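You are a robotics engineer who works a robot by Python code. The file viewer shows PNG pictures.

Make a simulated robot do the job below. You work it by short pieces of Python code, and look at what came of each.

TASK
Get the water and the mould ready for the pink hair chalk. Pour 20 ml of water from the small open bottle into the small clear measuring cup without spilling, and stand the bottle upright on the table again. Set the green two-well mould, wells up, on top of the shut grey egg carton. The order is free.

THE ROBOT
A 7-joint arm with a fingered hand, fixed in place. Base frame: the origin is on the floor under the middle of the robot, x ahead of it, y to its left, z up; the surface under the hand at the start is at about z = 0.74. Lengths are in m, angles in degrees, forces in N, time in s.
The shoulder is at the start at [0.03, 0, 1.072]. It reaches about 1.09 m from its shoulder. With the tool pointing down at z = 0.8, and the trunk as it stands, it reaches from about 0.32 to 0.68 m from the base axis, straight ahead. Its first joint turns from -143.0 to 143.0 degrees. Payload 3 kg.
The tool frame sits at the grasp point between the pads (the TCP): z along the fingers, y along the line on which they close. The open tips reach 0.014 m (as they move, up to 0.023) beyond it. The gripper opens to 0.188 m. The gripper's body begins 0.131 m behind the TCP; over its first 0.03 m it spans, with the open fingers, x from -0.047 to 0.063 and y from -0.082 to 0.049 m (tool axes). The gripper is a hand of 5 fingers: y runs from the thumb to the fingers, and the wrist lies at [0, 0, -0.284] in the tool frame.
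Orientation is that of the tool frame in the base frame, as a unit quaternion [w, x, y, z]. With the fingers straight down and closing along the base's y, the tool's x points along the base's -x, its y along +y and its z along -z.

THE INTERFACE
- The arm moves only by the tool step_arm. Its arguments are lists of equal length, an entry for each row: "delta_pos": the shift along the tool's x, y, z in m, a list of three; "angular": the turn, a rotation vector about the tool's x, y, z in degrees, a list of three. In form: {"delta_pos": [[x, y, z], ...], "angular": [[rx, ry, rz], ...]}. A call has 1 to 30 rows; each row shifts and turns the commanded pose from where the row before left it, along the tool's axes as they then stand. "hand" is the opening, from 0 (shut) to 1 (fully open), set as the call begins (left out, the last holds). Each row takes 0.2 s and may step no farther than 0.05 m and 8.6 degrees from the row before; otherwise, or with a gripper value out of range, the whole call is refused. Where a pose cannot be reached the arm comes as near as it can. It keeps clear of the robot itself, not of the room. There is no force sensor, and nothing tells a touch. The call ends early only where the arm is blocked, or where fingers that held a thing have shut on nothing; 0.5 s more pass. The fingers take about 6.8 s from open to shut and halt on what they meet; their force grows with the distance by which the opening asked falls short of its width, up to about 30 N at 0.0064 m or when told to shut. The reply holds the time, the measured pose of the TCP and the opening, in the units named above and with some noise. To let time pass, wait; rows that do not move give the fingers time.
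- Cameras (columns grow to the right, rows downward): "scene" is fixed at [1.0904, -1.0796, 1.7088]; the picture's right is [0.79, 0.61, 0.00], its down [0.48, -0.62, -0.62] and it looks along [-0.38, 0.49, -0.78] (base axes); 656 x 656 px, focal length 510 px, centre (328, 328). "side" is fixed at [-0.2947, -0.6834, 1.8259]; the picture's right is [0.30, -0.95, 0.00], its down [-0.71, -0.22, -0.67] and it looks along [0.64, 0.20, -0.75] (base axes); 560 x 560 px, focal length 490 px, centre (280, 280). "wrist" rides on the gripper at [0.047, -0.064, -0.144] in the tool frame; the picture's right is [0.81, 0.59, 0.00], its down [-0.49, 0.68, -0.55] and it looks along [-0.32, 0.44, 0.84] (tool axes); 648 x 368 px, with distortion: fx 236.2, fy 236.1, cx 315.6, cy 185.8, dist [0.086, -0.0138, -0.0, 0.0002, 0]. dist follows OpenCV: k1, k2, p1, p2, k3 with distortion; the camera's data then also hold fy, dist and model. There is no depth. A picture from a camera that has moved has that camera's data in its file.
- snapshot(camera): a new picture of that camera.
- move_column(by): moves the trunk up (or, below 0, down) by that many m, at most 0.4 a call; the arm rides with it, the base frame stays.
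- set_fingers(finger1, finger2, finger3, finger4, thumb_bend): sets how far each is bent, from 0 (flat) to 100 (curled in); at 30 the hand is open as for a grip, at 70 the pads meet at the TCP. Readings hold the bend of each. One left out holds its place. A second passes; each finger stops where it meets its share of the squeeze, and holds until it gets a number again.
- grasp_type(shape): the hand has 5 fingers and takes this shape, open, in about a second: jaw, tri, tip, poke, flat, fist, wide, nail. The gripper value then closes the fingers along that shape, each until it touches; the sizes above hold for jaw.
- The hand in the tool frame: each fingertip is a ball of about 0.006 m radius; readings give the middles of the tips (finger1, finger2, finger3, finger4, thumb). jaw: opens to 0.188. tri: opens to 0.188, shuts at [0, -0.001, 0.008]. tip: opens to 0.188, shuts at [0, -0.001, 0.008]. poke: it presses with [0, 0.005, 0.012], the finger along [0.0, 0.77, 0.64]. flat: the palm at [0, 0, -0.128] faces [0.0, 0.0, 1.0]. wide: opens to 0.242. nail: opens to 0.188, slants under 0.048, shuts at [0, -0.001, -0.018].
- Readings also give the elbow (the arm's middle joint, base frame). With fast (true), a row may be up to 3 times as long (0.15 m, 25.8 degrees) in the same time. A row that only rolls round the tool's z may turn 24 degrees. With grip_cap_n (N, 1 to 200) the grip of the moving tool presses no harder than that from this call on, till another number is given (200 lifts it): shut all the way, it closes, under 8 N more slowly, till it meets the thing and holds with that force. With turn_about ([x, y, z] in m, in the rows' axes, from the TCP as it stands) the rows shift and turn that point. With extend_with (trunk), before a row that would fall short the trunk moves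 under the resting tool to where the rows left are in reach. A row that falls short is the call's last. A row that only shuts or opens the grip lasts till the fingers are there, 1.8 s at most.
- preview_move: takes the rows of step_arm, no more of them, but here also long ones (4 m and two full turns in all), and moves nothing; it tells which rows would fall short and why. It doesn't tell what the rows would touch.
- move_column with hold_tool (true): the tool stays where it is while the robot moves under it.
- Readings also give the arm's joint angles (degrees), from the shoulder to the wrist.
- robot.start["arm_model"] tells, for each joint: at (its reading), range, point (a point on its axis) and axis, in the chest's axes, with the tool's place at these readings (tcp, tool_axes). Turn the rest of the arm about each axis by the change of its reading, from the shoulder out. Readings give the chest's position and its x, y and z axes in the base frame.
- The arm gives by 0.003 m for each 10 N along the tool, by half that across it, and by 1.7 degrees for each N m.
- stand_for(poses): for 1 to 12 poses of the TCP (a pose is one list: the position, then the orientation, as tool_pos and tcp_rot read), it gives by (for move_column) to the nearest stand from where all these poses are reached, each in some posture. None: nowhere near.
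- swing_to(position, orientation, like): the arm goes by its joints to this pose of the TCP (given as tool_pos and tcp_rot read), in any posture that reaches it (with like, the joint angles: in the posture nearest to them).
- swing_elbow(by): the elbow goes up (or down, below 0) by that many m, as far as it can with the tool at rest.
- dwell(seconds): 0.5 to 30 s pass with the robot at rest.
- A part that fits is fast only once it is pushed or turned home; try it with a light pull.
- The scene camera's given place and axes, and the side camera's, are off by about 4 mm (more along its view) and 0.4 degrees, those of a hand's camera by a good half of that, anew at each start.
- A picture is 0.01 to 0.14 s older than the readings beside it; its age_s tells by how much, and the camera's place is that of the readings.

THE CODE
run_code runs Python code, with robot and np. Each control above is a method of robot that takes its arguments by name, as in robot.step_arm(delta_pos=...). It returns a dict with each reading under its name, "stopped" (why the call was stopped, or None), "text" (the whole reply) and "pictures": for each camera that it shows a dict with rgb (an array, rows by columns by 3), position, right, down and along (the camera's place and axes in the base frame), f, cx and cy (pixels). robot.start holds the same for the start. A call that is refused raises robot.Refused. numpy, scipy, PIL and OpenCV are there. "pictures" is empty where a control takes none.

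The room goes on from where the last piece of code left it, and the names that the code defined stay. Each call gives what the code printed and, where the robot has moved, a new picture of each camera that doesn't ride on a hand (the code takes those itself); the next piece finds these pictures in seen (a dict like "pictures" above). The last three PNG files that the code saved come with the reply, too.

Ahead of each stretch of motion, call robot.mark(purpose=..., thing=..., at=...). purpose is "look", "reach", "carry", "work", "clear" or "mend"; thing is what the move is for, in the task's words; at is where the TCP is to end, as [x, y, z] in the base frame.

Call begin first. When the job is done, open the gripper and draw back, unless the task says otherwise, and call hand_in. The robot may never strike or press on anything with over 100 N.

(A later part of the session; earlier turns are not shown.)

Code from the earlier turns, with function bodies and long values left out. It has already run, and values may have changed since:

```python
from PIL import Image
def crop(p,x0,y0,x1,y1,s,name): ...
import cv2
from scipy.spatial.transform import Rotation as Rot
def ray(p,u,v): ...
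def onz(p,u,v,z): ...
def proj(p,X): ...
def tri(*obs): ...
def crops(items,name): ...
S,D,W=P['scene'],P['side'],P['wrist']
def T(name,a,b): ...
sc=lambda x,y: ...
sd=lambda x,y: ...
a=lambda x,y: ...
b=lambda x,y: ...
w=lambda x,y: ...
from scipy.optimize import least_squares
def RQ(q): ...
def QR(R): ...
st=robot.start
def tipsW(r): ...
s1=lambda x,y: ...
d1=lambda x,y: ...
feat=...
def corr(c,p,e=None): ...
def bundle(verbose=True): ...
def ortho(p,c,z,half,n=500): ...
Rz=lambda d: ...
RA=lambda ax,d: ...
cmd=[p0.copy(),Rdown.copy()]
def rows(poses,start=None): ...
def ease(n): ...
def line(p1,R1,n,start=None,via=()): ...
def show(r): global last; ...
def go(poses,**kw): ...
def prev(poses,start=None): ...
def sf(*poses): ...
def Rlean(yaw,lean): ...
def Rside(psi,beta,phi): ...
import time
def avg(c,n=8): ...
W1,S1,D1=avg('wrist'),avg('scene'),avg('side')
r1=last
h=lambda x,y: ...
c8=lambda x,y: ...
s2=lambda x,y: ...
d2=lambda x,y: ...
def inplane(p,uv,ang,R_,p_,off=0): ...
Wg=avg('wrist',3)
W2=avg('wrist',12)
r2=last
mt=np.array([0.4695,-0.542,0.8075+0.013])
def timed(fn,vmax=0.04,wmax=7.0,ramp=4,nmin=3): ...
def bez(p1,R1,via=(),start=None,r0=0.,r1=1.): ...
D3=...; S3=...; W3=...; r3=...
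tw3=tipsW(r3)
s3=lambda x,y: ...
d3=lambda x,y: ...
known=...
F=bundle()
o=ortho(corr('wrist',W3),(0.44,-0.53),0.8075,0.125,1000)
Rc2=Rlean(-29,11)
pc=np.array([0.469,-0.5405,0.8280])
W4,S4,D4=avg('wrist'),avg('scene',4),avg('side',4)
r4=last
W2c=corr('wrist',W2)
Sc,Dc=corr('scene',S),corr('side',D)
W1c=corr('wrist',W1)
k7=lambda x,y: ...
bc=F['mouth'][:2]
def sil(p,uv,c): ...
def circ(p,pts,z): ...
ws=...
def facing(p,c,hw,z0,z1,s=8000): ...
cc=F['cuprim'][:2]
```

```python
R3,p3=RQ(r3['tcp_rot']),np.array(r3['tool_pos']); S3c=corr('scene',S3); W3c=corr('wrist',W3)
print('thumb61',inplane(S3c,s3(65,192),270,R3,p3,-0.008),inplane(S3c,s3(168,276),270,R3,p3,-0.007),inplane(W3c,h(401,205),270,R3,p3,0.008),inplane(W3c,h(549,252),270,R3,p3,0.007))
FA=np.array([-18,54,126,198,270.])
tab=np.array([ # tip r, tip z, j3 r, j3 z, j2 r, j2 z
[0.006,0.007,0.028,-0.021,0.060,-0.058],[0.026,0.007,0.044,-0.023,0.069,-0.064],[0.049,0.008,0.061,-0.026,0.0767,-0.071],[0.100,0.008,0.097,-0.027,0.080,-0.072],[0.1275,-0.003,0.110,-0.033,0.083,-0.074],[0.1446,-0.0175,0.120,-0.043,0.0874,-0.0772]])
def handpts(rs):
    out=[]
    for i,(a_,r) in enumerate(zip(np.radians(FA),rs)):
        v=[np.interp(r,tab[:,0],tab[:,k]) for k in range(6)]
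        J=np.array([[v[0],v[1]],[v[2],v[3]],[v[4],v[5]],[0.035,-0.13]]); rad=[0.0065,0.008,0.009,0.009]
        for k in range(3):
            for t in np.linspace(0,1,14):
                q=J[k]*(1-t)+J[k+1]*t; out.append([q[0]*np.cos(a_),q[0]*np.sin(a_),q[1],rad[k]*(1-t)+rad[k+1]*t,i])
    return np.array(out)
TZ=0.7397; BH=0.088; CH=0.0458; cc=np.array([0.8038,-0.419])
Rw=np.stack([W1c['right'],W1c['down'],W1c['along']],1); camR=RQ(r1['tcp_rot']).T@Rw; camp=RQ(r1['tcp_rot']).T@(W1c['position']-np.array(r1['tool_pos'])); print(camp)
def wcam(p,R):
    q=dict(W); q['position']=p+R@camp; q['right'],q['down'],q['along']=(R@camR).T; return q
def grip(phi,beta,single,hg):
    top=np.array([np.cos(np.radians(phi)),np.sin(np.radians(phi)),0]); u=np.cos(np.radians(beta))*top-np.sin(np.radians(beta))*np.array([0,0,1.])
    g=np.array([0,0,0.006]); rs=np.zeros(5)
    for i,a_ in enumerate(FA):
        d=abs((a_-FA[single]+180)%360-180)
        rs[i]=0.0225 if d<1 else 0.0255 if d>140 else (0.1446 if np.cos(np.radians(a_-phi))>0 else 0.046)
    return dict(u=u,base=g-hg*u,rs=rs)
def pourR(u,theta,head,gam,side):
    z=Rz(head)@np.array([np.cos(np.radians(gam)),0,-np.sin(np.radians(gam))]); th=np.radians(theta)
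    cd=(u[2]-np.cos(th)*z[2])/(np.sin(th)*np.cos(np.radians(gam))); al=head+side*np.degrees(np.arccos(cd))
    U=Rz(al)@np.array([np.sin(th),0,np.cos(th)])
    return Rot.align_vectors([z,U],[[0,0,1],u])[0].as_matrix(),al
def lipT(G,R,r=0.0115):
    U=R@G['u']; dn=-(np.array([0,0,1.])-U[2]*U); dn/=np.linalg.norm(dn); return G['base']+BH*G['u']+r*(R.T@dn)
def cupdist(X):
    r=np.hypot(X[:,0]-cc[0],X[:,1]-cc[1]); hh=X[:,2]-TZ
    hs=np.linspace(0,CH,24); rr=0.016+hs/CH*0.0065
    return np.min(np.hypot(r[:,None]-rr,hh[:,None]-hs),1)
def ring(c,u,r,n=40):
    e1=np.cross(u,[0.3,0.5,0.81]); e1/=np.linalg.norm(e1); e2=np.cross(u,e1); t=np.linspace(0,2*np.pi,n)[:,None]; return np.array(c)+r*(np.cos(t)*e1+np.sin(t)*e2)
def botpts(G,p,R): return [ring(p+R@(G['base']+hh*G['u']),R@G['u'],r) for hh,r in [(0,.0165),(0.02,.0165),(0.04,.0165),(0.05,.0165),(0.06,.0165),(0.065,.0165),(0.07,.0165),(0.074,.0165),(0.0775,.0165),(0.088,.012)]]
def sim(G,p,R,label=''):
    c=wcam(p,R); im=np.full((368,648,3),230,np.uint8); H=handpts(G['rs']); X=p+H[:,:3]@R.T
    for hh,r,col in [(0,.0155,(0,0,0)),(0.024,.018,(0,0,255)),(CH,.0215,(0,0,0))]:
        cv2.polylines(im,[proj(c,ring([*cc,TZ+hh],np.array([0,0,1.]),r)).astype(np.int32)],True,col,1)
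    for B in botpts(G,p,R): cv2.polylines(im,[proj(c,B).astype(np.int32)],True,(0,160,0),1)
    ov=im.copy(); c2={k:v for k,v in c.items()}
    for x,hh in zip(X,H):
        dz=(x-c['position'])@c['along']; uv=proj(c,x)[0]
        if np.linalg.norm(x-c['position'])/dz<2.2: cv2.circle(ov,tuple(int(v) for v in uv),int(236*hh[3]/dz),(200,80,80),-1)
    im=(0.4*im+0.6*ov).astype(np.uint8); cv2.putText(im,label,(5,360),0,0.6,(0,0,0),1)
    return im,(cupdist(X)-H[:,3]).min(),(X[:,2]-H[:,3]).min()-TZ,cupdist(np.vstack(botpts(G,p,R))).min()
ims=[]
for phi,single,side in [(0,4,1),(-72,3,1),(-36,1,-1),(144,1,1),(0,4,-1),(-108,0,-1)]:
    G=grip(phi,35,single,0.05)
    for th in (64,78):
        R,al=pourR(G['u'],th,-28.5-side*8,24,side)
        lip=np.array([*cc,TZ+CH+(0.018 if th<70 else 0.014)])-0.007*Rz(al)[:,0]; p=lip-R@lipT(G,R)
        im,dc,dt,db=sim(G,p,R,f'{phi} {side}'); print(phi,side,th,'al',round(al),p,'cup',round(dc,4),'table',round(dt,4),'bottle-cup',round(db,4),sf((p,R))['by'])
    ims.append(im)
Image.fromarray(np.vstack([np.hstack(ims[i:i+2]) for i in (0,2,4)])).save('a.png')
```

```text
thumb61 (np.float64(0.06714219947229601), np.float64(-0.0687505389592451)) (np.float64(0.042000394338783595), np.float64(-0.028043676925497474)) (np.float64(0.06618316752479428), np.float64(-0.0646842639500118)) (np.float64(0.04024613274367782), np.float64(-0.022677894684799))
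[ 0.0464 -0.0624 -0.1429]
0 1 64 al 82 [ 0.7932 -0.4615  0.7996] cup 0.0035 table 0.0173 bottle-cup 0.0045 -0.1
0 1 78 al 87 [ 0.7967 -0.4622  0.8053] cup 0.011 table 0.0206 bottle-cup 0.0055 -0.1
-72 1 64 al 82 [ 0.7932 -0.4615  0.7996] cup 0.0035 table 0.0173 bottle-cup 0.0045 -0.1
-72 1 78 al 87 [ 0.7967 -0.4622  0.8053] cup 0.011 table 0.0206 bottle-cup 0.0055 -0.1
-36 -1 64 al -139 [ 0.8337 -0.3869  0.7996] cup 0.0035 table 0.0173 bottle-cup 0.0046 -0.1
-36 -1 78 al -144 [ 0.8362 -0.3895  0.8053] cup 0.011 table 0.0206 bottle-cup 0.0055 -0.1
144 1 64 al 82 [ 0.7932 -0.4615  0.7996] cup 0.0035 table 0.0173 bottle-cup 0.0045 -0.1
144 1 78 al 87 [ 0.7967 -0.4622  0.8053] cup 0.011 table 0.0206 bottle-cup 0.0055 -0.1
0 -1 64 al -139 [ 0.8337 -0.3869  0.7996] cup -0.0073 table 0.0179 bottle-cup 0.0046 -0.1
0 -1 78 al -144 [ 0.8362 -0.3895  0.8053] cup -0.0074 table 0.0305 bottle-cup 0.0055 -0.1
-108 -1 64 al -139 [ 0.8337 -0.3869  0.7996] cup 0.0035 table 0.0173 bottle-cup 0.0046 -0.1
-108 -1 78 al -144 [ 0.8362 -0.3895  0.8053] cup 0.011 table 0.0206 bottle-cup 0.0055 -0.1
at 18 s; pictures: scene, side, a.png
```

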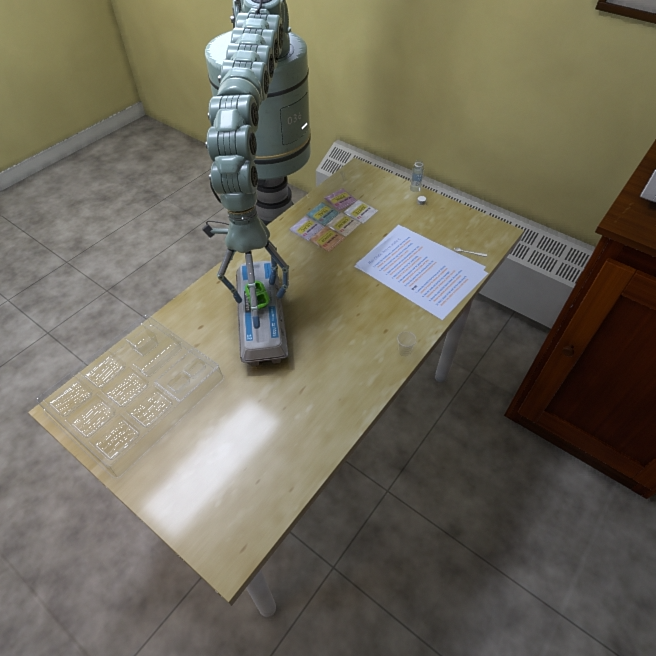

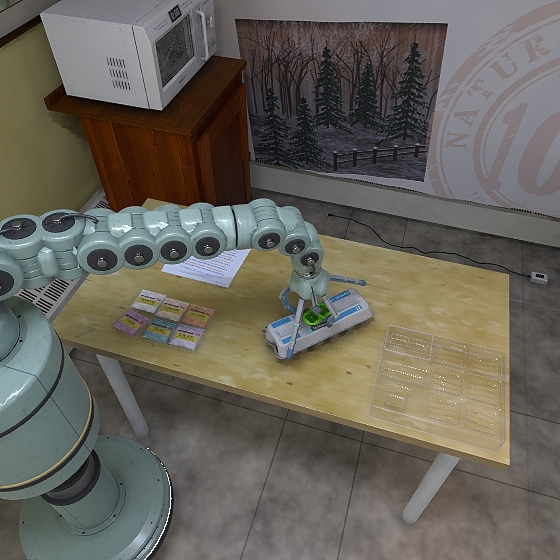

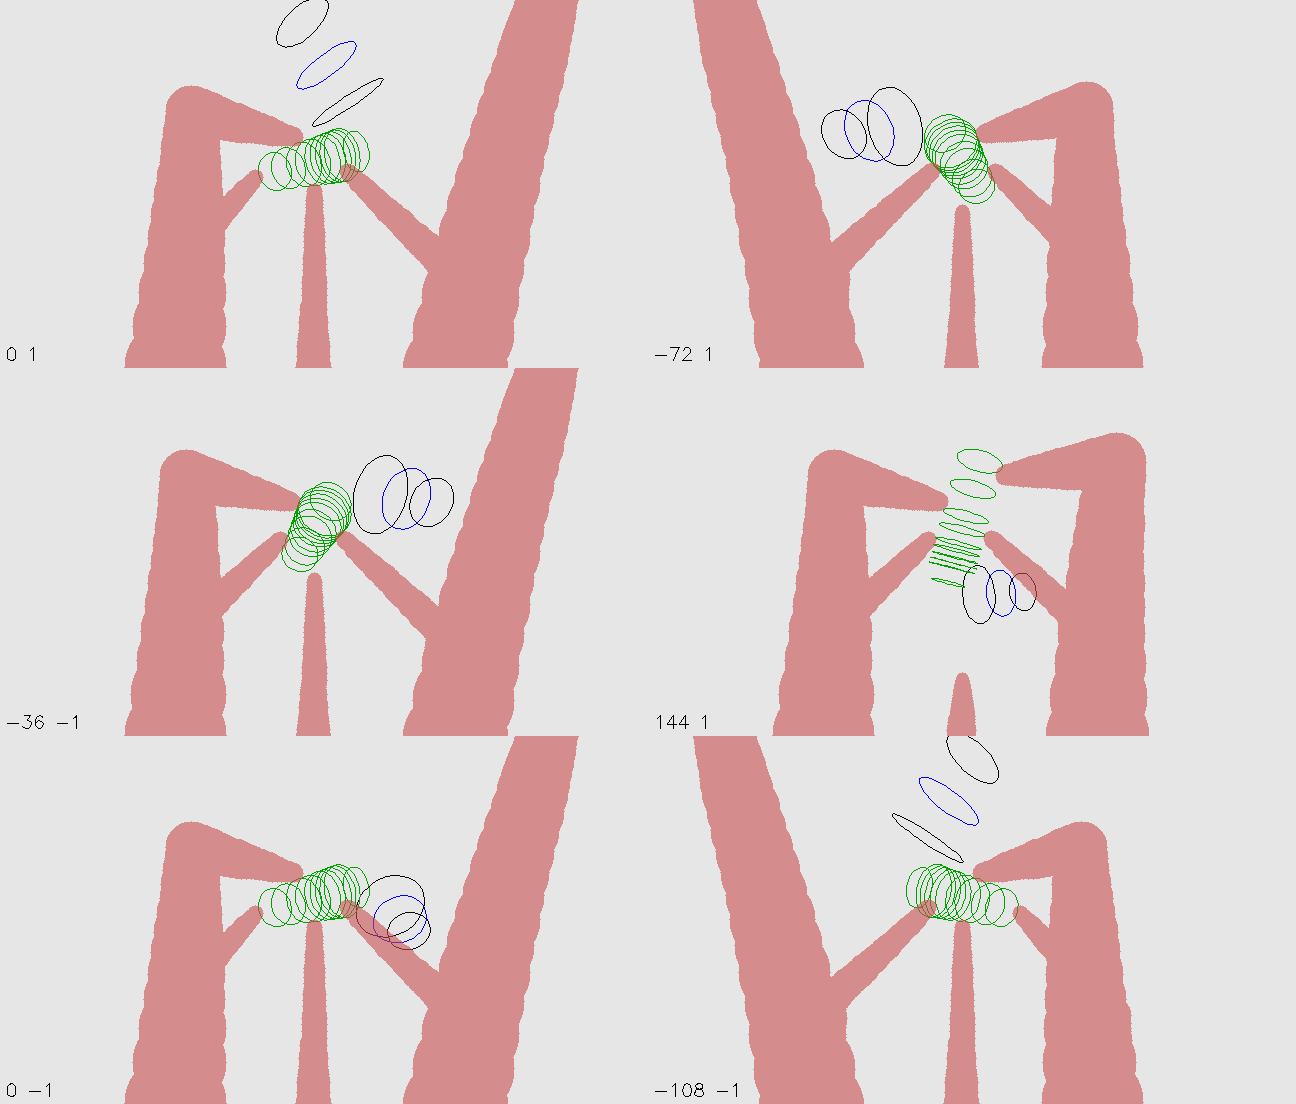

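```python
am=st['arm_model']; AX=np.array(am['axis']); PT=np.array(am['point']); Q0=np.array(am['at']); RG=np.array(am['range'])
def fk(q,cz=1.1574,full=False):
    R=np.eye(3); t=np.zeros(3); pts=[]
    for i in range(7):
        pts.append(R@PT[i]+t+[0,0,cz])
        Ri=Rot.from_rotvec(AX[i]*np.radians(q[i]-Q0[i])).as_matrix(); t=t+R@(PT[i]-Ri@PT[i]); R=R@Ri
    p=R@np.array(am['tcp'])+t+[0,0,cz]; Rt=R@np.array(am['tool_axes']).T
    return (p,Rt,np.array(pts)) if full else (p,Rt)
for r in (r1,r2,r3,r4):
    p,R=fk(r['joint angles']); print(p-r['tool_pos'],np.degrees(Rot.from_matrix(R@RQ(r['tcp_rot']).T).magnitude()).round(2))
MU=np.linalg.norm(AX,axis=1)
def ik(p,R,q,cz=1.1574):
    q=np.clip(q,RG[:,0]+.01,RG[:,1]-.01)
    def f(x):
        a_,b_=fk(x,cz); return np.r_[(a_-p)*1000,Rot.from_matrix(b_@R.T).as_rotvec()*300,(x-q)*MU*0.03,(x-RG.mean(1))/(RG[:,1]-RG[:,0])*1.5]
    s=least_squares(f,q,bounds=(RG[:,0],RG[:,1])); return s.x,np.linalg.norm(s.fun[:6])
G=grip(0,35,4,0.05); bc=np.array([0.5023,0.1223])
def graspPose(psi,beta=35):
    R=Rside(psi,beta,0); return np.array([*bc,TZ])-R@G['base'],R
def euler_fn(C,e0,e1,wins):
    C=np.array(C,float); e0=np.array(e0,float); e1=np.array(e1,float)
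    def fn(s):
        c=C.copy()
        while len(c)>1: c=c[:-1]*(1-s)+c[1:]*s
        u=np.array([np.clip((s-a_)/(b_-a_),0,1) for a_,b_ in wins]); u=0.5*u+0.5*u*u*(3-2*u)
        return c[0],Rside(*(e0+(e1-e0)*u))
    return fn
print(np.abs(Rside(-29,79,180)-Rc2).max())
DZ=0.13; up=np.array([0,0,DZ])
def pourPose(G,th,hl,back=0.007,head=-35,gam=24):
    R,al=pourR(G['u'],th,head,gam,1); lip=np.array([*cc,TZ+CH+hl])-back*Rz(al)[:,0]; return lip-R@lipT(G,R),R
for psi in (45,60,75):
    pg,Rg=graspPose(psi); pre=pg-0.085*Rg[:,2]
    fn=euler_fn([pc,pc+[-0.01,0.015,0.14],[0.50,-0.35,1.0],pre+up],(-29,79,180),(psi,35,0),[(0.12,1),(0.08,0.9),(0.15,1)])
    A=[fn(s) for s in np.linspace(0,1,13)[1:]]
    B=[(pg+up,Rg),(pg+up+[0,0,0.06],Rg),(np.array([0.66,-0.12,0.87])+up,Rside(10,35,0)),(np.array([0.74,-0.46,0.86])+up,Rside(-30,35,0))]+[(p+up,R) for p,R in (pourPose(G,45,0.04),pourPose(G,64,0.02),pourPose(G,82,0.012))]
    print(psi,prev(A+B)['text'][:300])
    q=np.array(r4['joint angles'])
    for i,(p,R) in enumerate(A+B):
        q,e=ik(p,R,q)
        if i%3==2 or i>10: print('  ',i,q.round(0),round(e,1),fk(q,full=True)[2][[3,5]].ravel().round(2))
```

```text
[-0.0772  0.0125  0.0917] 0.13
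[-0.073   0.0037  0.0814] 0.08
[-0.0168  0.0467  0.0028] 0.1
[-0.02    0.0489 -0.0007] 0.08
3.3306690738754696e-16
45 would fall short: row 12, 13, 14 (row 12: joint 4 at its end (1 is at the shoulder); short by 0.074 m and 7.0 degrees; another posture of the arm reaches the last pose; with extend_with the robot looks for a place from which the rows are in reach)
fingertips at the last pose, as now bent (base frame
   2 [  55.   27.   -0.    5.   11.   21. -113.] 0.0 [ 0.28 -0.35  1.31  0.39 -0.47  1.18]
   5 [  49.   23.   12.   17.   40.   13. -125.] 0.0 [ 0.21 -0.35  1.37  0.32 -0.39  1.2 ]
   8 [  37.   24.   28.   24.   49.   13. -119.] 0.0 [ 0.17 -0.34  1.33  0.28 -0.3   1.17]
   11 [  11.   32.   36.   37.  101.   15. -168.] 25.9 [ 0.24 -0.27  1.23  0.3  -0.11  1.11]
   12 [  -4.   32.   33.   35.  106.   20. -153.] 0.0 [ 0.33 -0.2   1.23  0.33 -0.05  1.09]
   13 [  -3.   29.   36.   37.  115.   17. -162.] 11.3 [ 0.31 -0.21  1.27  0.35 -0.05  1.14]
   14 [   3.   24.   29.   29.  130.   17. -118.] 0.0 [ 0.32 -0.22  1.33  0.43 -0.16  1.16]
   15 [ 37.  30.   1.  13. 157.   6. -73.] 0.2 [ 0.37 -0.26  1.24  0.54 -0.34  1.15]
   16 [  24.   37.    6.    5.  164.    6. -122.] 34.0 [ 0.38 -0.21  1.12  0.55 -0.31  1.07]
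   17 [  25.   37.    6.    6.  164.    7. -146.] 39.3 [ 0.37 -0.21  1.12  0.54 -0.31  1.06]
   18 [  25.   37.    6.    5.  164.    6. -169.] 41.7 [ 0.37 -0.21  1.12  0.55 -0.31  1.07]
60 every row is in reach
fingertips at the last pose, as now bent (base frame): [[0.842, -0.338, 0.888], [0.835, -0.448, 0.966], [0.805, -0.495, 0.972], [0.695, -0.564, 0.919], [0.785, -0.46, 0.889]]
   2 [  56.   27.   -1.    5.   12.   21. -115.] 0.0 [ 0.28 -0.35  1.31  0.39 -0.47  1.18]
   5 [  54.   23.    8.   16.   41.   15. -125.] 0.0 [ 0.22 -0.36  1.37  0.32 -0.41  1.2 ]
   8 [  50.   25.   11.   21.   52.   18. -109.] 0.0 [ 0.22 -0.36  1.35  0.31 -0.34  1.17]
   11 [  15.   28.   28.   28.   61.   13. -106.] 0.0 [ 0.29 -0.27  1.28  0.35 -0.14  1.13]
   12 [  -2.   30.   30.   26.   73.   16. -108.] 0.0 [ 0.35 -0.2   1.26  0.38 -0.08  1.09]
   13 [  -0.   26.   32.   28.   69.   13. -105.] 0.0 [ 0.32 -0.21  1.29  0.38 -0.08  1.15]
   14 [  -5.   24.   36.   27.  120.   14. -112.] 0.1 [ 0.3  -0.2   1.32  0.43 -0.16  1.16]
   15 [ 36.  31.   2.  12. 153.   6. -70.] 0.3 [ 0.37 -0.26  1.24  0.54 -0.34  1.15]
   16 [  24.   37.    6.    5.  164.    6. -122.] 34.0 [ 0.38 -0.21  1.12  0.55 -0.31  1.07]
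   17 [  25.   37.    6.    6.  164.    7. -146.] 39.3 [ 0.37 -0.21  1.12  0.54 -0.31  1.06]
   18 [  25.   37.    6.    5.  164.    6. -169.] 41.7 [ 0.37 -0.21  1.12  0.55 -0.31  1.07]
75 every row is in reach
fingertips at the last pose, as now bent (base frame): [[0.842, -0.338, 0.888], [0.835, -0.448, 0.966], [0.806, -0.495, 0.972], [0.695, -0.564, 0.919], [0.785, -0.46, 0.889]]
   2 [  57.   27.   -1.    5.   12.   22. -116.] 0.0 [ 0.28 -0.35  1.31  0.39 -0.47  1.18]
   5 [  58.   24.    4.   14.   39.   18. -124.] 0.0 [ 0.22 -0.36  1.37  0.33 -0.43  1.2 ]
   8 [ 53.  25.   4.  17.  46.  23. -96.] 0.0 [ 0.25 -0.35  1.35  0.35 -0.37  1.17]
   11 [ 32.  26.   3.  22.  58.  20. -76.] 0.0 [ 0.38 -0.24  1.32  0.42 -0.17  1.13]
   12 [ 21.  29.   6.  22.  70.  18. -86.] 0.0 [ 0.41 -0.19  1.27  0.44 -0.11  1.09]
   13 [ 22.  26.   5.  24.  68.  18. -82.] 0.0 [ 0.4  -0.19  1.33  0.44 -0.11  1.15]
   14 [  19.   24.   12.   31.  140.   21. -113.] 0.1 [ 0.37 -0.22  1.35  0.43 -0.16  1.16]
   15 [ 38.  30.  -0.  13. 161.   6. -76.] 0.2 [ 0.38 -0.26  1.25  0.54 -0.34  1.15]
   16 [  24.   37.    6.    5.  164.    6. -122.] 34.0 [ 0.38 -0.21  1.12  0.55 -0.31  1.07]
   17 [  25.   37.    6.    6.  164.    7. -146.] 39.3 [ 0.37 -0.21  1.12  0.54 -0.31  1.06]
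   18 [  25.   37.    6.    5.  164.    6. -169.] 41.7 [ 0.37 -0.21  1.12  0.55 -0.31  1.07]
at 18 s; pictures: scene, side
```

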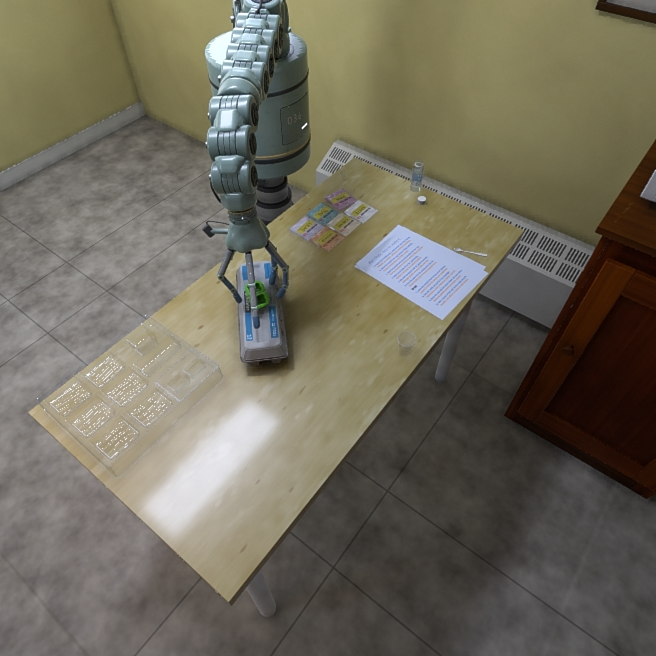

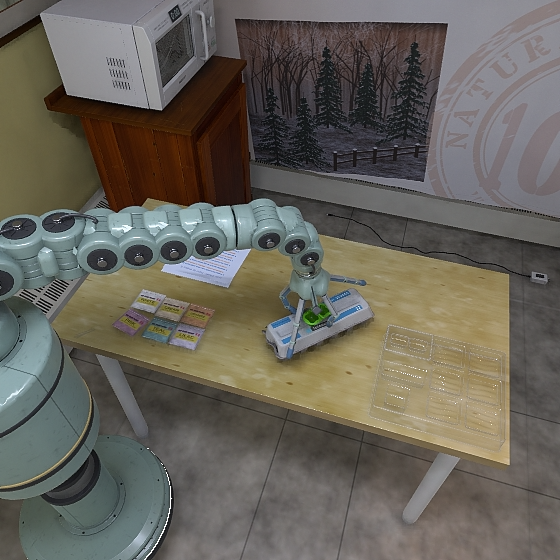

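```python
def Rx_(d): c,s=np.cos(np.radians(d)),np.sin(np.radians(d)); return np.array([[1,0,0],[0,c,-s],[0,s,c]])
def Ry_(d): c,s=np.cos(np.radians(d)),np.sin(np.radians(d)); return np.array([[c,0,s],[0,1,0],[-s,0,c]])
def Rz_(d): c,s=np.cos(np.radians(d)),np.sin(np.radians(d)); return np.array([[c,-s,0],[s,c,0],[0,0,1]])
def fk(q,cz=1.1574,full=False,o7=[0]):
    L=0.0606; p=np.array([0.03,0,cz]); R=Rz_(-q[0]); pts=[]
    for M,n in ((Ry_(q[1]),3),(Rx_(q[2]),2),(Ry_(q[3]),4)):
        for i in range(n): pts.append(p); R=R@M; p=p+L*R[:,2]
    R=R@Rz_(q[4]); p=p+0.0564*R[:,2]; M=Ry_(q[5])
    for l in (L,L,0.284): pts.append(p); R=R@M; p=p+l*R[:,2]
    R=R@Rz_(q[6]+O7)
    return (p,R,np.array(pts)) if full else (p,R)
O7=90
for r in (st,r1,r2,r3,r4):
    p,R=fk(r['joint angles']); print(p-r['tool_pos'],np.degrees(Rot.from_matrix(R@RQ(r['tcp_rot']).T).as_rotvec()).round(2))
for psi in (65,):
    pg,Rg=graspPose(psi); pre=pg-0.085*Rg[:,2]
    fn=euler_fn([pc,pc+[-0.01,0.015,0.14],[0.50,-0.35,1.0],pre+up],(-29,79,180),(psi,35,0),[(0.12,1),(0.08,0.9),(0.15,1)])
    A=[fn(s) for s in np.linspace(0,1,13)[1:]]
    B=[(pg+up,Rg),(pg+up+[0,0,0.06],Rg),(np.array([0.58,0.02,0.87])+up,Rside(40,35,0)),(np.array([0.68,-0.12,0.87])+up,Rside(15,35,0)),(np.array([0.75,-0.3,0.87])+up,Rside(-10,35,0)),(np.array([0.77,-0.46,0.85])+up,Rside(-24,35,0))]+[(p+up,R) for p,R in (pourPose(G,45,0.04,head=-26),pourPose(G,64,0.02,head=-26),pourPose(G,82,0.012,head=-26))]
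    print(psi,prev(A+B)['text'][:300])
    q=np.array(r4['joint angles'])
    for i,(p,R) in enumerate(A+B):
        q,e=ik(p,R,q)
        if i%3==2 or i>10: print('  ',i,q.round(0),round(e,1),fk(q,full=True)[2][[8,11]].ravel().round(2))
for dz in (0.10,0.13,0.16):
  for gam in (22,26,30,34):
    o=[]
    for th,hl in ((64,0.022),(80,0.013)):
        p,R=pourPose(G,th,hl,head=-29,gam=gam); q,e=ik(p,R,np.array([30,30,0,5,20,5,0.]),1.1574-dz); o.append((q.round(0),round(e,1),np.round(sim(G,p,R)[1:],4)))
    print(dz,gam,*o[0],*o[1])
```

```text
[ 0.0001 -0.001   0.0003] [ 0.05  0.06 -0.17]
[ 0.     -0.0012  0.0014] [ 0.07 -0.01  0.11]
[-0.001   0.0005 -0.    ] [0.04 0.06 0.06]
[-0.0002  0.0003 -0.0001] [0.07 0.08 0.05]
[-0.0011  0.0008  0.0003] [0.08 0.04 0.05]
65 every row is in reach
fingertips at the last pose, as now bent (base frame): [[0.829, -0.333, 0.888], [0.839, -0.443, 0.966], [0.817, -0.494, 0.972], [0.719, -0.579, 0.919], [0.792, -0.463, 0.889]]
   2 [  33.   22.   16.   11.    1.   18. -121.] 0.0 [ 0.27 -0.32  1.32  0.39 -0.47  1.18]
   5 [  36.   16.   22.   19.    8.   14. -108.] 0.0 [ 0.19 -0.31  1.36  0.32 -0.42  1.2 ]
   8 [ 38.  16.  21.  23.  22.  18. -81.] 0.0 [ 0.19 -0.31  1.35  0.32 -0.35  1.17]
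   11 [ 24.  15.  19.  30.  38.  14. -58.] 0.0 [ 0.27 -0.23  1.33  0.37 -0.16  1.13]
   12 [ 10.  18.  23.  29.  47.  11. -67.] 0.0 [ 0.32 -0.19  1.28  0.4  -0.09  1.09]
   13 [ 13.  14.  20.  30.  47.  12. -58.] 0.0 [ 0.3  -0.18  1.34  0.4  -0.09  1.15]
   14 [ 15.  13.  26.  30.  59.   7. -61.] 0.0 [ 0.26 -0.21  1.34  0.4  -0.13  1.16]
   15 [  5.  14.  31.  25.  74.   4. -59.] 0.0 [ 0.28 -0.21  1.33  0.46 -0.18  1.16]
   16 [  6.  19.  21.  17.  87.   4. -35.] 0.0 [ 0.35 -0.2   1.32  0.52 -0.26  1.16]
   17 [23. 27.  9.  8. 45.  6. 34.] 0.2 [ 0.39 -0.24  1.25  0.56 -0.37  1.14]
   18 [ 54.  32. -14.   6.  16.  -2.  21.] 0.1 [ 0.37 -0.26  1.16  0.57 -0.34  1.05]
   19 [ 52.  33. -12.   5.   3.  -1.  10.] 0.0 [ 0.38 -0.26  1.16  0.57 -0.35  1.05]
   20 [ 49.  32. -11.   5.  -9.  -1.  -1.] 0.0 [ 0.38 -0.25  1.16  0.57 -0.35  1.05]
0.1 22 [44. 33. -8.  6.  9. -4.  6.] 0.0 [0.0019 0.0186 0.008 ] [40. 33. -5.  6.  2. -4. -6.] 0.0 [0.0113 0.0175 0.0051]
0.1 26 [42. 33. -7.  6. 13. -2. -0.] 0.0 [0.0039 0.0241 0.0081] [ 39.  33.  -5.   5.   4.  -1. -12.] 0.0 [0.0125 0.0143 0.0051]
0.1 30 [37. 32. -3.  5. 16.  1. -5.] 0.0 [0.0057 0.0299 0.008 ] [ 36.  33.  -3.   4.   7.   2. -17.] 0.0 [0.0135 0.0116 0.0051]
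0.1 34 [31. 33.  1.  3. 13.  5. -5.] 0.0 [0.0073 0.0359 0.008 ] [ 32.  34.  -0.   1.   6.   6. -20.] 0.1 [0.0146 0.0093 0.0051]
0.13 22 [45. 31. -9.  8. 10. -4.  6.] 0.0 [0.0019 0.0186 0.008 ] [40. 31. -6.  8.  3. -4. -6.] 0.0 [0.0113 0.0175 0.0051]
0.13 26 [43. 31. -7.  7. 14. -2.  1.] 0.0 [0.0039 0.0241 0.0081] [ 39.  31.  -5.   7.   5.  -1. -11.] 0.0 [0.0125 0.0143 0.0051]
0.13 30 [37. 31. -3.  6. 17.  1. -5.] 0.0 [0.0057 0.0299 0.008 ] [ 36.  31.  -3.   5.   7.   2. -17.] 0.0 [0.0135 0.0116 0.0051]
0.13 34 [31. 31.  1.  4. 13.  5. -5.] 0.0 [0.0073 0.0359 0.008 ] [ 33.  32.  -1.   3.   6.   6. -20.] 0.0 [0.0146 0.0093 0.0051]
0.16 22 [ 46.  30. -10.   9.  12.  -4.   7.] 0.0 [0.0019 0.0186 0.008 ] [41. 30. -6.  9.  4. -4. -6.] 0.0 [0.0113 0.0175 0.0051]
0.16 26 [43. 29. -8.  8. 15. -1.  1.] 0.0 [0.0039 0.0241 0.0081] [ 40.  29.  -6.   8.   6.  -1. -11.] 0.0 [0.0125 0.0143 0.0051]
0.16 30 [37. 29. -3.  7. 17.  1. -5.] 0.0 [0.0057 0.0299 0.008 ] [ 37.  30.  -3.   6.   7.   2. -17.] 0.0 [0.0135 0.0116 0.0051]
0.16 34 [30. 30.  1.  5. 12.  5. -4.] 0.0 [0.0073 0.0359 0.008 ] [ 33.  30.  -1.   4.   6.   6. -19.] 0.0 [0.0146 0.0093 0.0051]
at 18 s; pictures: scene, side
```

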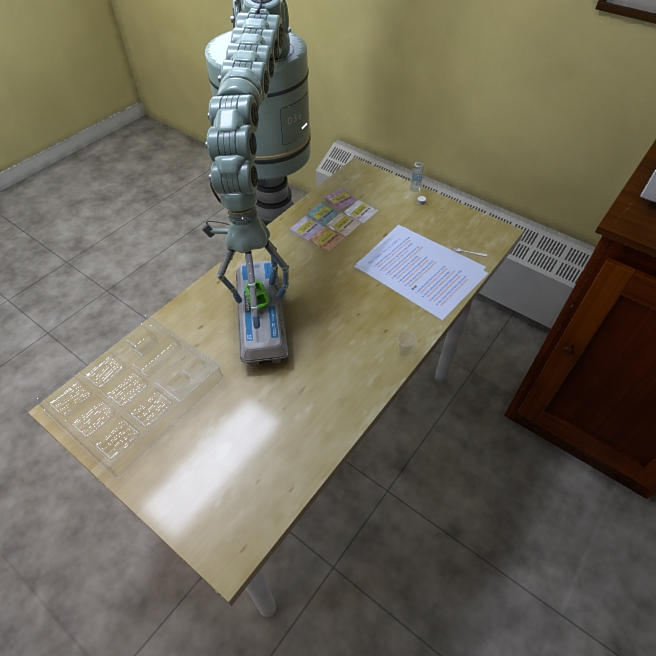

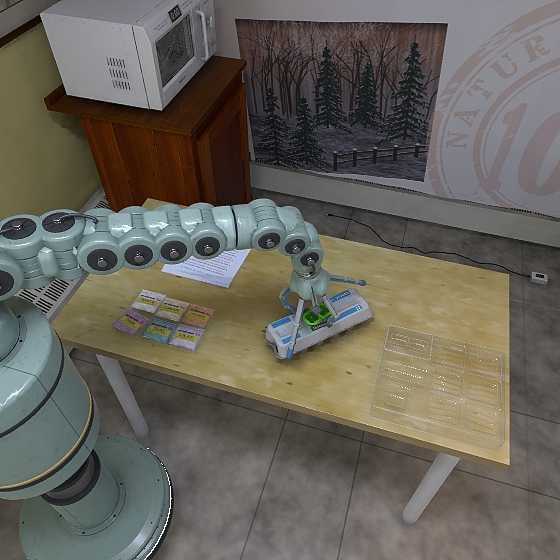

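```python
DZ=0.12; up=np.array([0,0,DZ]); psi=65
pg,Rg=graspPose(psi); pre=pg-0.075*Rg[:,2]
fn=euler_fn([pc,pc+[-0.012,0.012,0.16],[0.50,-0.35,0.99],pre+up],(-29,79,180),(psi,35,0),[(0.12,1),(0.08,0.9),(0.15,1)])
path=timed(fn,vmax=0.04,wmax=7.8,ramp=4)
print(len(path),pg,pre,prev(path[:30])['text'])
H=handpts([0.1446,0.042,0.042,0.1446,0.042])
for p,R in path[::2]:
    X=p+H[:,:3]@R.T; print(p,round(X[:,2].min(),3),round(np.linalg.norm(X-[*bc,0.828],axis=1).min(),3))
```

```text
24 [0.5002 0.1178 0.7931] [0.4743 0.0622 0.8362] every row is in reach
fingertips at the last pose, as now bent (base frame): [[0.463, 0.139, 1.074], [0.519, 0.065, 0.976], [0.506, 0.036, 0.93], [0.394, -0.004, 0.854], [0.433, 0.088, 0.953]]
[ 0.4688 -0.5402  0.8314] 0.819 0.589
[ 0.4669 -0.5299  0.8764] 0.864 0.585
[ 0.4693 -0.4881  0.9292] 0.896 0.556
[ 0.473  -0.4424  0.9518] 0.909 0.521
[ 0.4765 -0.3942  0.9639] 0.928 0.451
[ 0.4793 -0.3422  0.9705] 0.938 0.39
[ 0.4814 -0.285   0.9733] 0.924 0.344
[ 0.4825 -0.2201  0.9733] 0.893 0.312
[ 0.4823 -0.144   0.9705] 0.87 0.281
[ 0.4804 -0.0651  0.9658] 0.858 0.214
[0.4771 0.0126 0.9601] 0.855 0.163
[0.4745 0.0588 0.9564] 0.854 0.134
at 18 s; pictures: scene, side
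```

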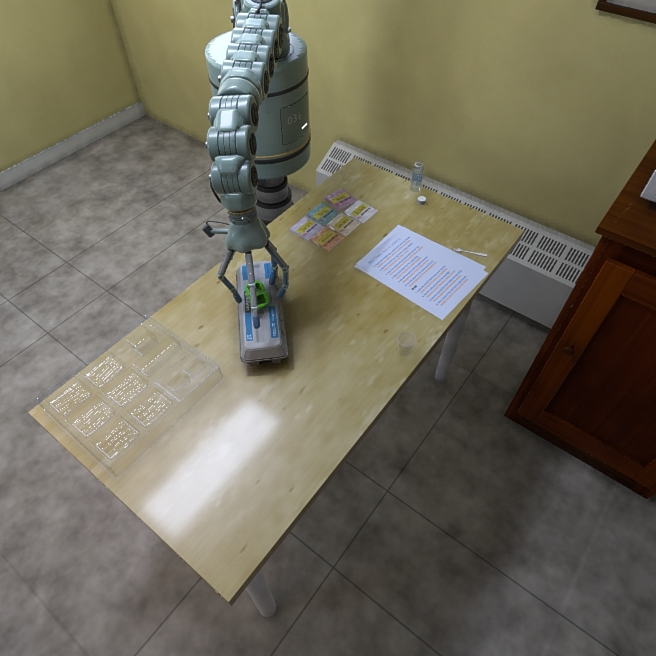

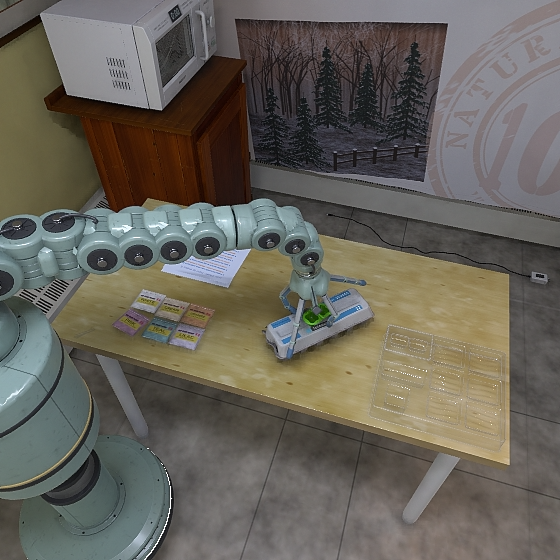

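```python
robot.mark(purpose='reach',thing='small open bottle',at=[float(v) for v in pg])
r=go(path)
if r['stopped'] is None:
    r=robot.set_fingers(finger1=0,finger2=55,finger3=55,finger4=53,thumb_bend=56); show(r)
W5,S5,D5=avg('wrist'),avg('scene',4),avg('side',4); r5=last
crops([(W5,(0,0,648,368),2)],'a.png')
crops([(S5,(215,240,315,370),7),(D5,(265,250,385,370),7)],'b.png')
```

```text
t 22.7 stopped None pos [0.4747, 0.0637, 0.9557] err [ 0.0004  0.0015 -0.0005] aerr [-0.22  0.09 -0.02] open 0.0849 
 bend [0.0, 52.0, 52.0, 0.0, 52.0] tips [[0.1362, -0.0437, -0.0154], [0.0281, 0.0385, 0.0072], [-0.028, 0.0385, 0.0072], [-0.1377, -0.0451, -0.0177], [-0.0002, -0.0484, 0.0064]] 
 q [20.6, 15.6, 22.1, 29.3, 33.7, 12.7, -56.6] trunk [-0.18, 0.31] elbow [0.2737, -0.2258, 1.313]
t 24.0 stopped None pos [0.4746, 0.0636, 0.9557] err [ 0.0003  0.0014 -0.0005] aerr [-0.09 -0.01  0.13] open 0.129 
 bend [0.0, 55.0, 55.0, 14.0, 56.0] tips [[0.1404, -0.0461, -0.0211], [0.0235, 0.0345, 0.0072], [-0.0244, 0.0344, 0.0068], [-0.1169, -0.0382, -0.0011], [0.0004, -0.0388, 0.0081]] 
 q [20.7, 15.7, 22.1, 29.3, 33.7, 12.7, -56.6] trunk [-0.18, 0.31] elbow [0.2729, -0.2254, 1.3145]
at 24 s; pictures: scene, side, a.png, b.png
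```

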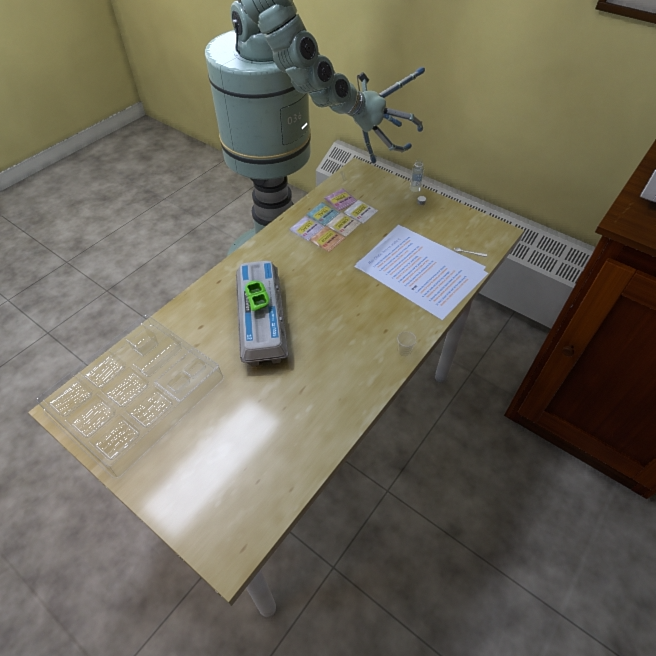

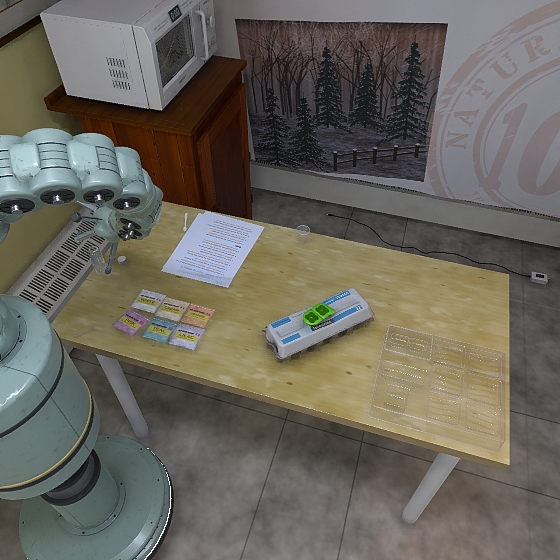

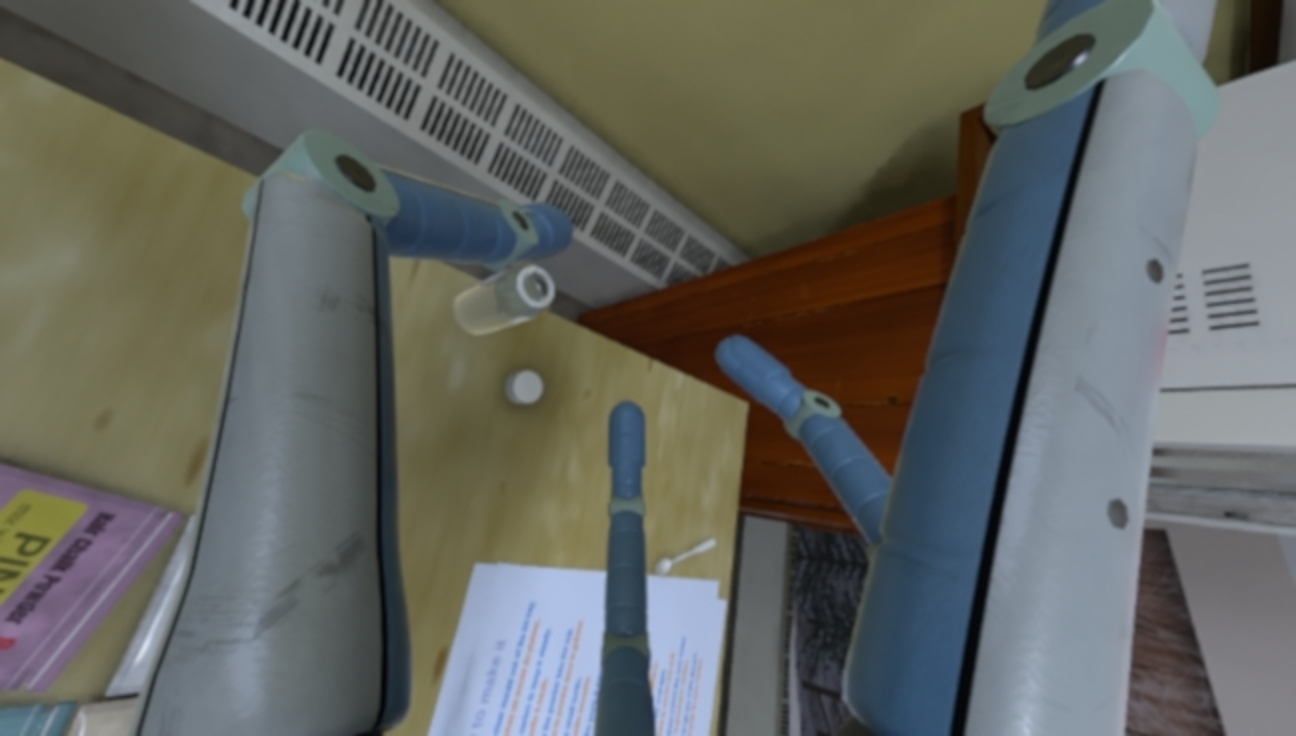

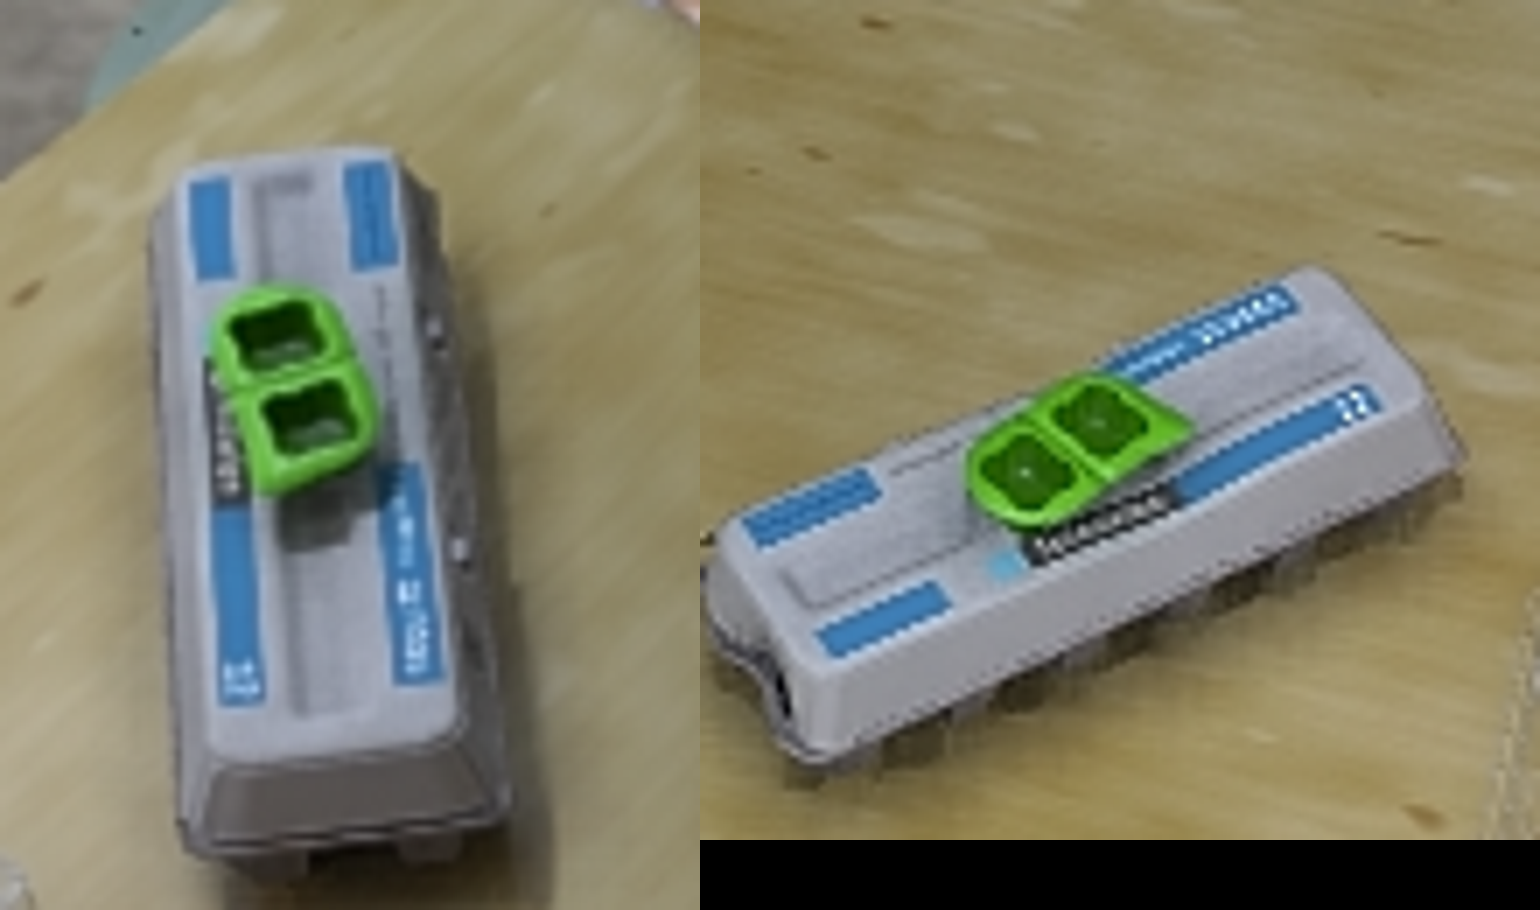

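```python
time.sleep(2)
def tipsnow():
    r=robot.preview_move(delta_pos=[[0,0,0]],angular=[[0,0,0]]); X=np.array(r['fingertips at the last pose, as now bent (base frame)']); return X,(X-cmd[0])@cmd[1]
print(*tipsnow(),sep='\n')
print(proj(corr('wrist',W5),[F['mouth'],F['cap'],F['corner'],F['paper'],F['spoon']])*2)
crops([(W5,(215,120,295,215),10)],'a.png')
```

```text
[[0.46  0.139 1.084]
 [0.514 0.065 0.973]
 [0.502 0.04  0.933]
 [0.412 0.016 0.862]
 [0.442 0.084 0.952]]
[[ 0.1412 -0.0454 -0.0212]
 [ 0.0249  0.0348  0.0062]
 [-0.0238  0.0345  0.0064]
 [-0.1162 -0.0369 -0.0018]
 [ 0.0001 -0.0385  0.0074]]
[[538.7709 289.7829]
 [530.083  386.7242]
 [750.5418 403.0183]
 [476.6365 562.2384]
 [716.2076 540.6141]]
at 24 s; pictures: scene, side, a.png
```

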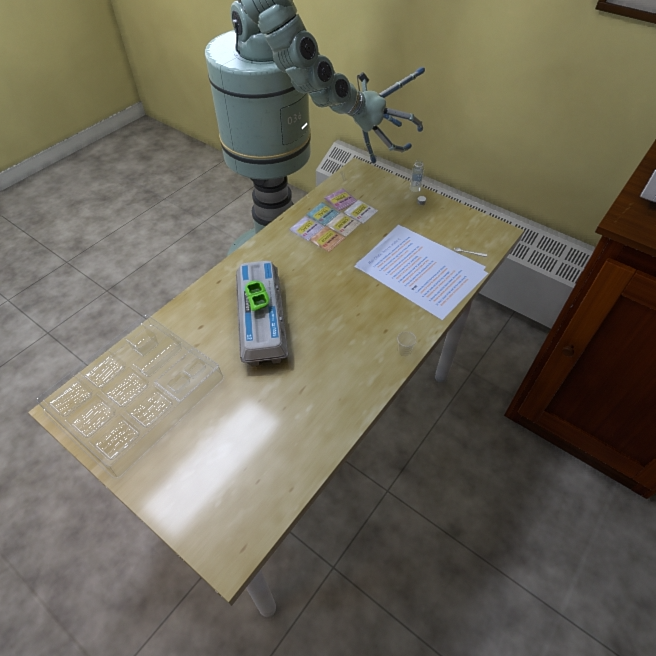

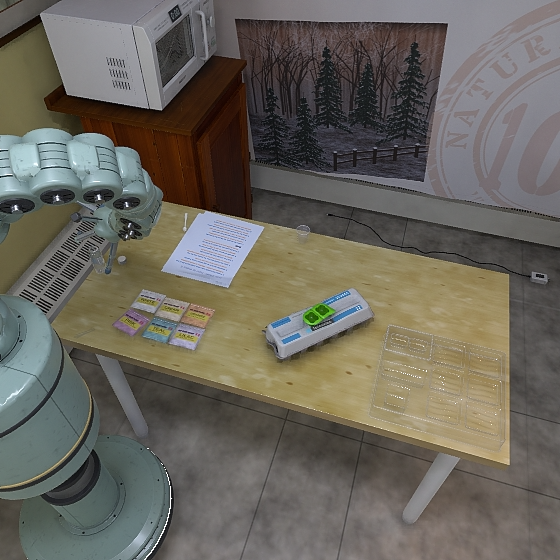

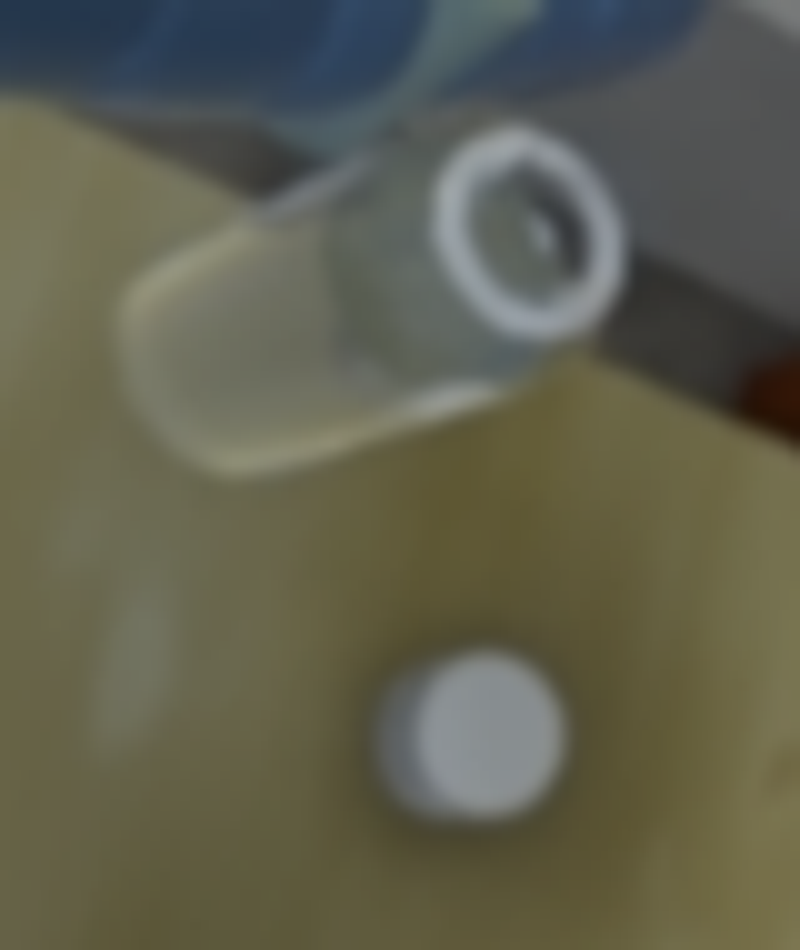

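```python
DZ=0.10
r=robot.move_column(by=-DZ); cmd[0]=cmd[0]-[0,0,DZ]; show(r)
W6,S6,D6=avg('wrist'),avg('scene',4),avg('side',4); r6=last
crops([(W6,(0,0,648,368),2)],'a.png')
print(proj(corr('wrist',W6),[F['mouth'],F['cap'],F['corner'],F['paper'],F['spoon']]))
crops([(W6,(250,70,370,190),8)],'b.png')
```

```text
t 26.3 stopped None pos [0.4744, 0.0639, 0.9133] err [0.0001 0.0017 0.0571] aerr [-0.09 -0.01  0.13] open 0.1335 
 bend [0.0, 55.0, 55.0, 34.0, 56.0] tips [[0.1454, -0.0468, -0.0247], [0.0235, 0.0345, 0.0072], [-0.0244, 0.0344, 0.0068], [-0.0851, -0.0277, 0.0139], [0.0004, -0.0388, 0.0081]] 
 q [19.8, 16.5, 23.1, 29.0, 33.6, 12.5, -58.7] trunk [-0.152, 0.338] elbow [0.2744, -0.2287, 1.2715]
[[289.9971 134.9632]
 [280.5884 190.2488]
 [391.5206 200.1622]
 [252.5463 286.6999]
 [375.3907 273.5975]]
at 26 s; pictures: scene, side, a.png, b.png
```

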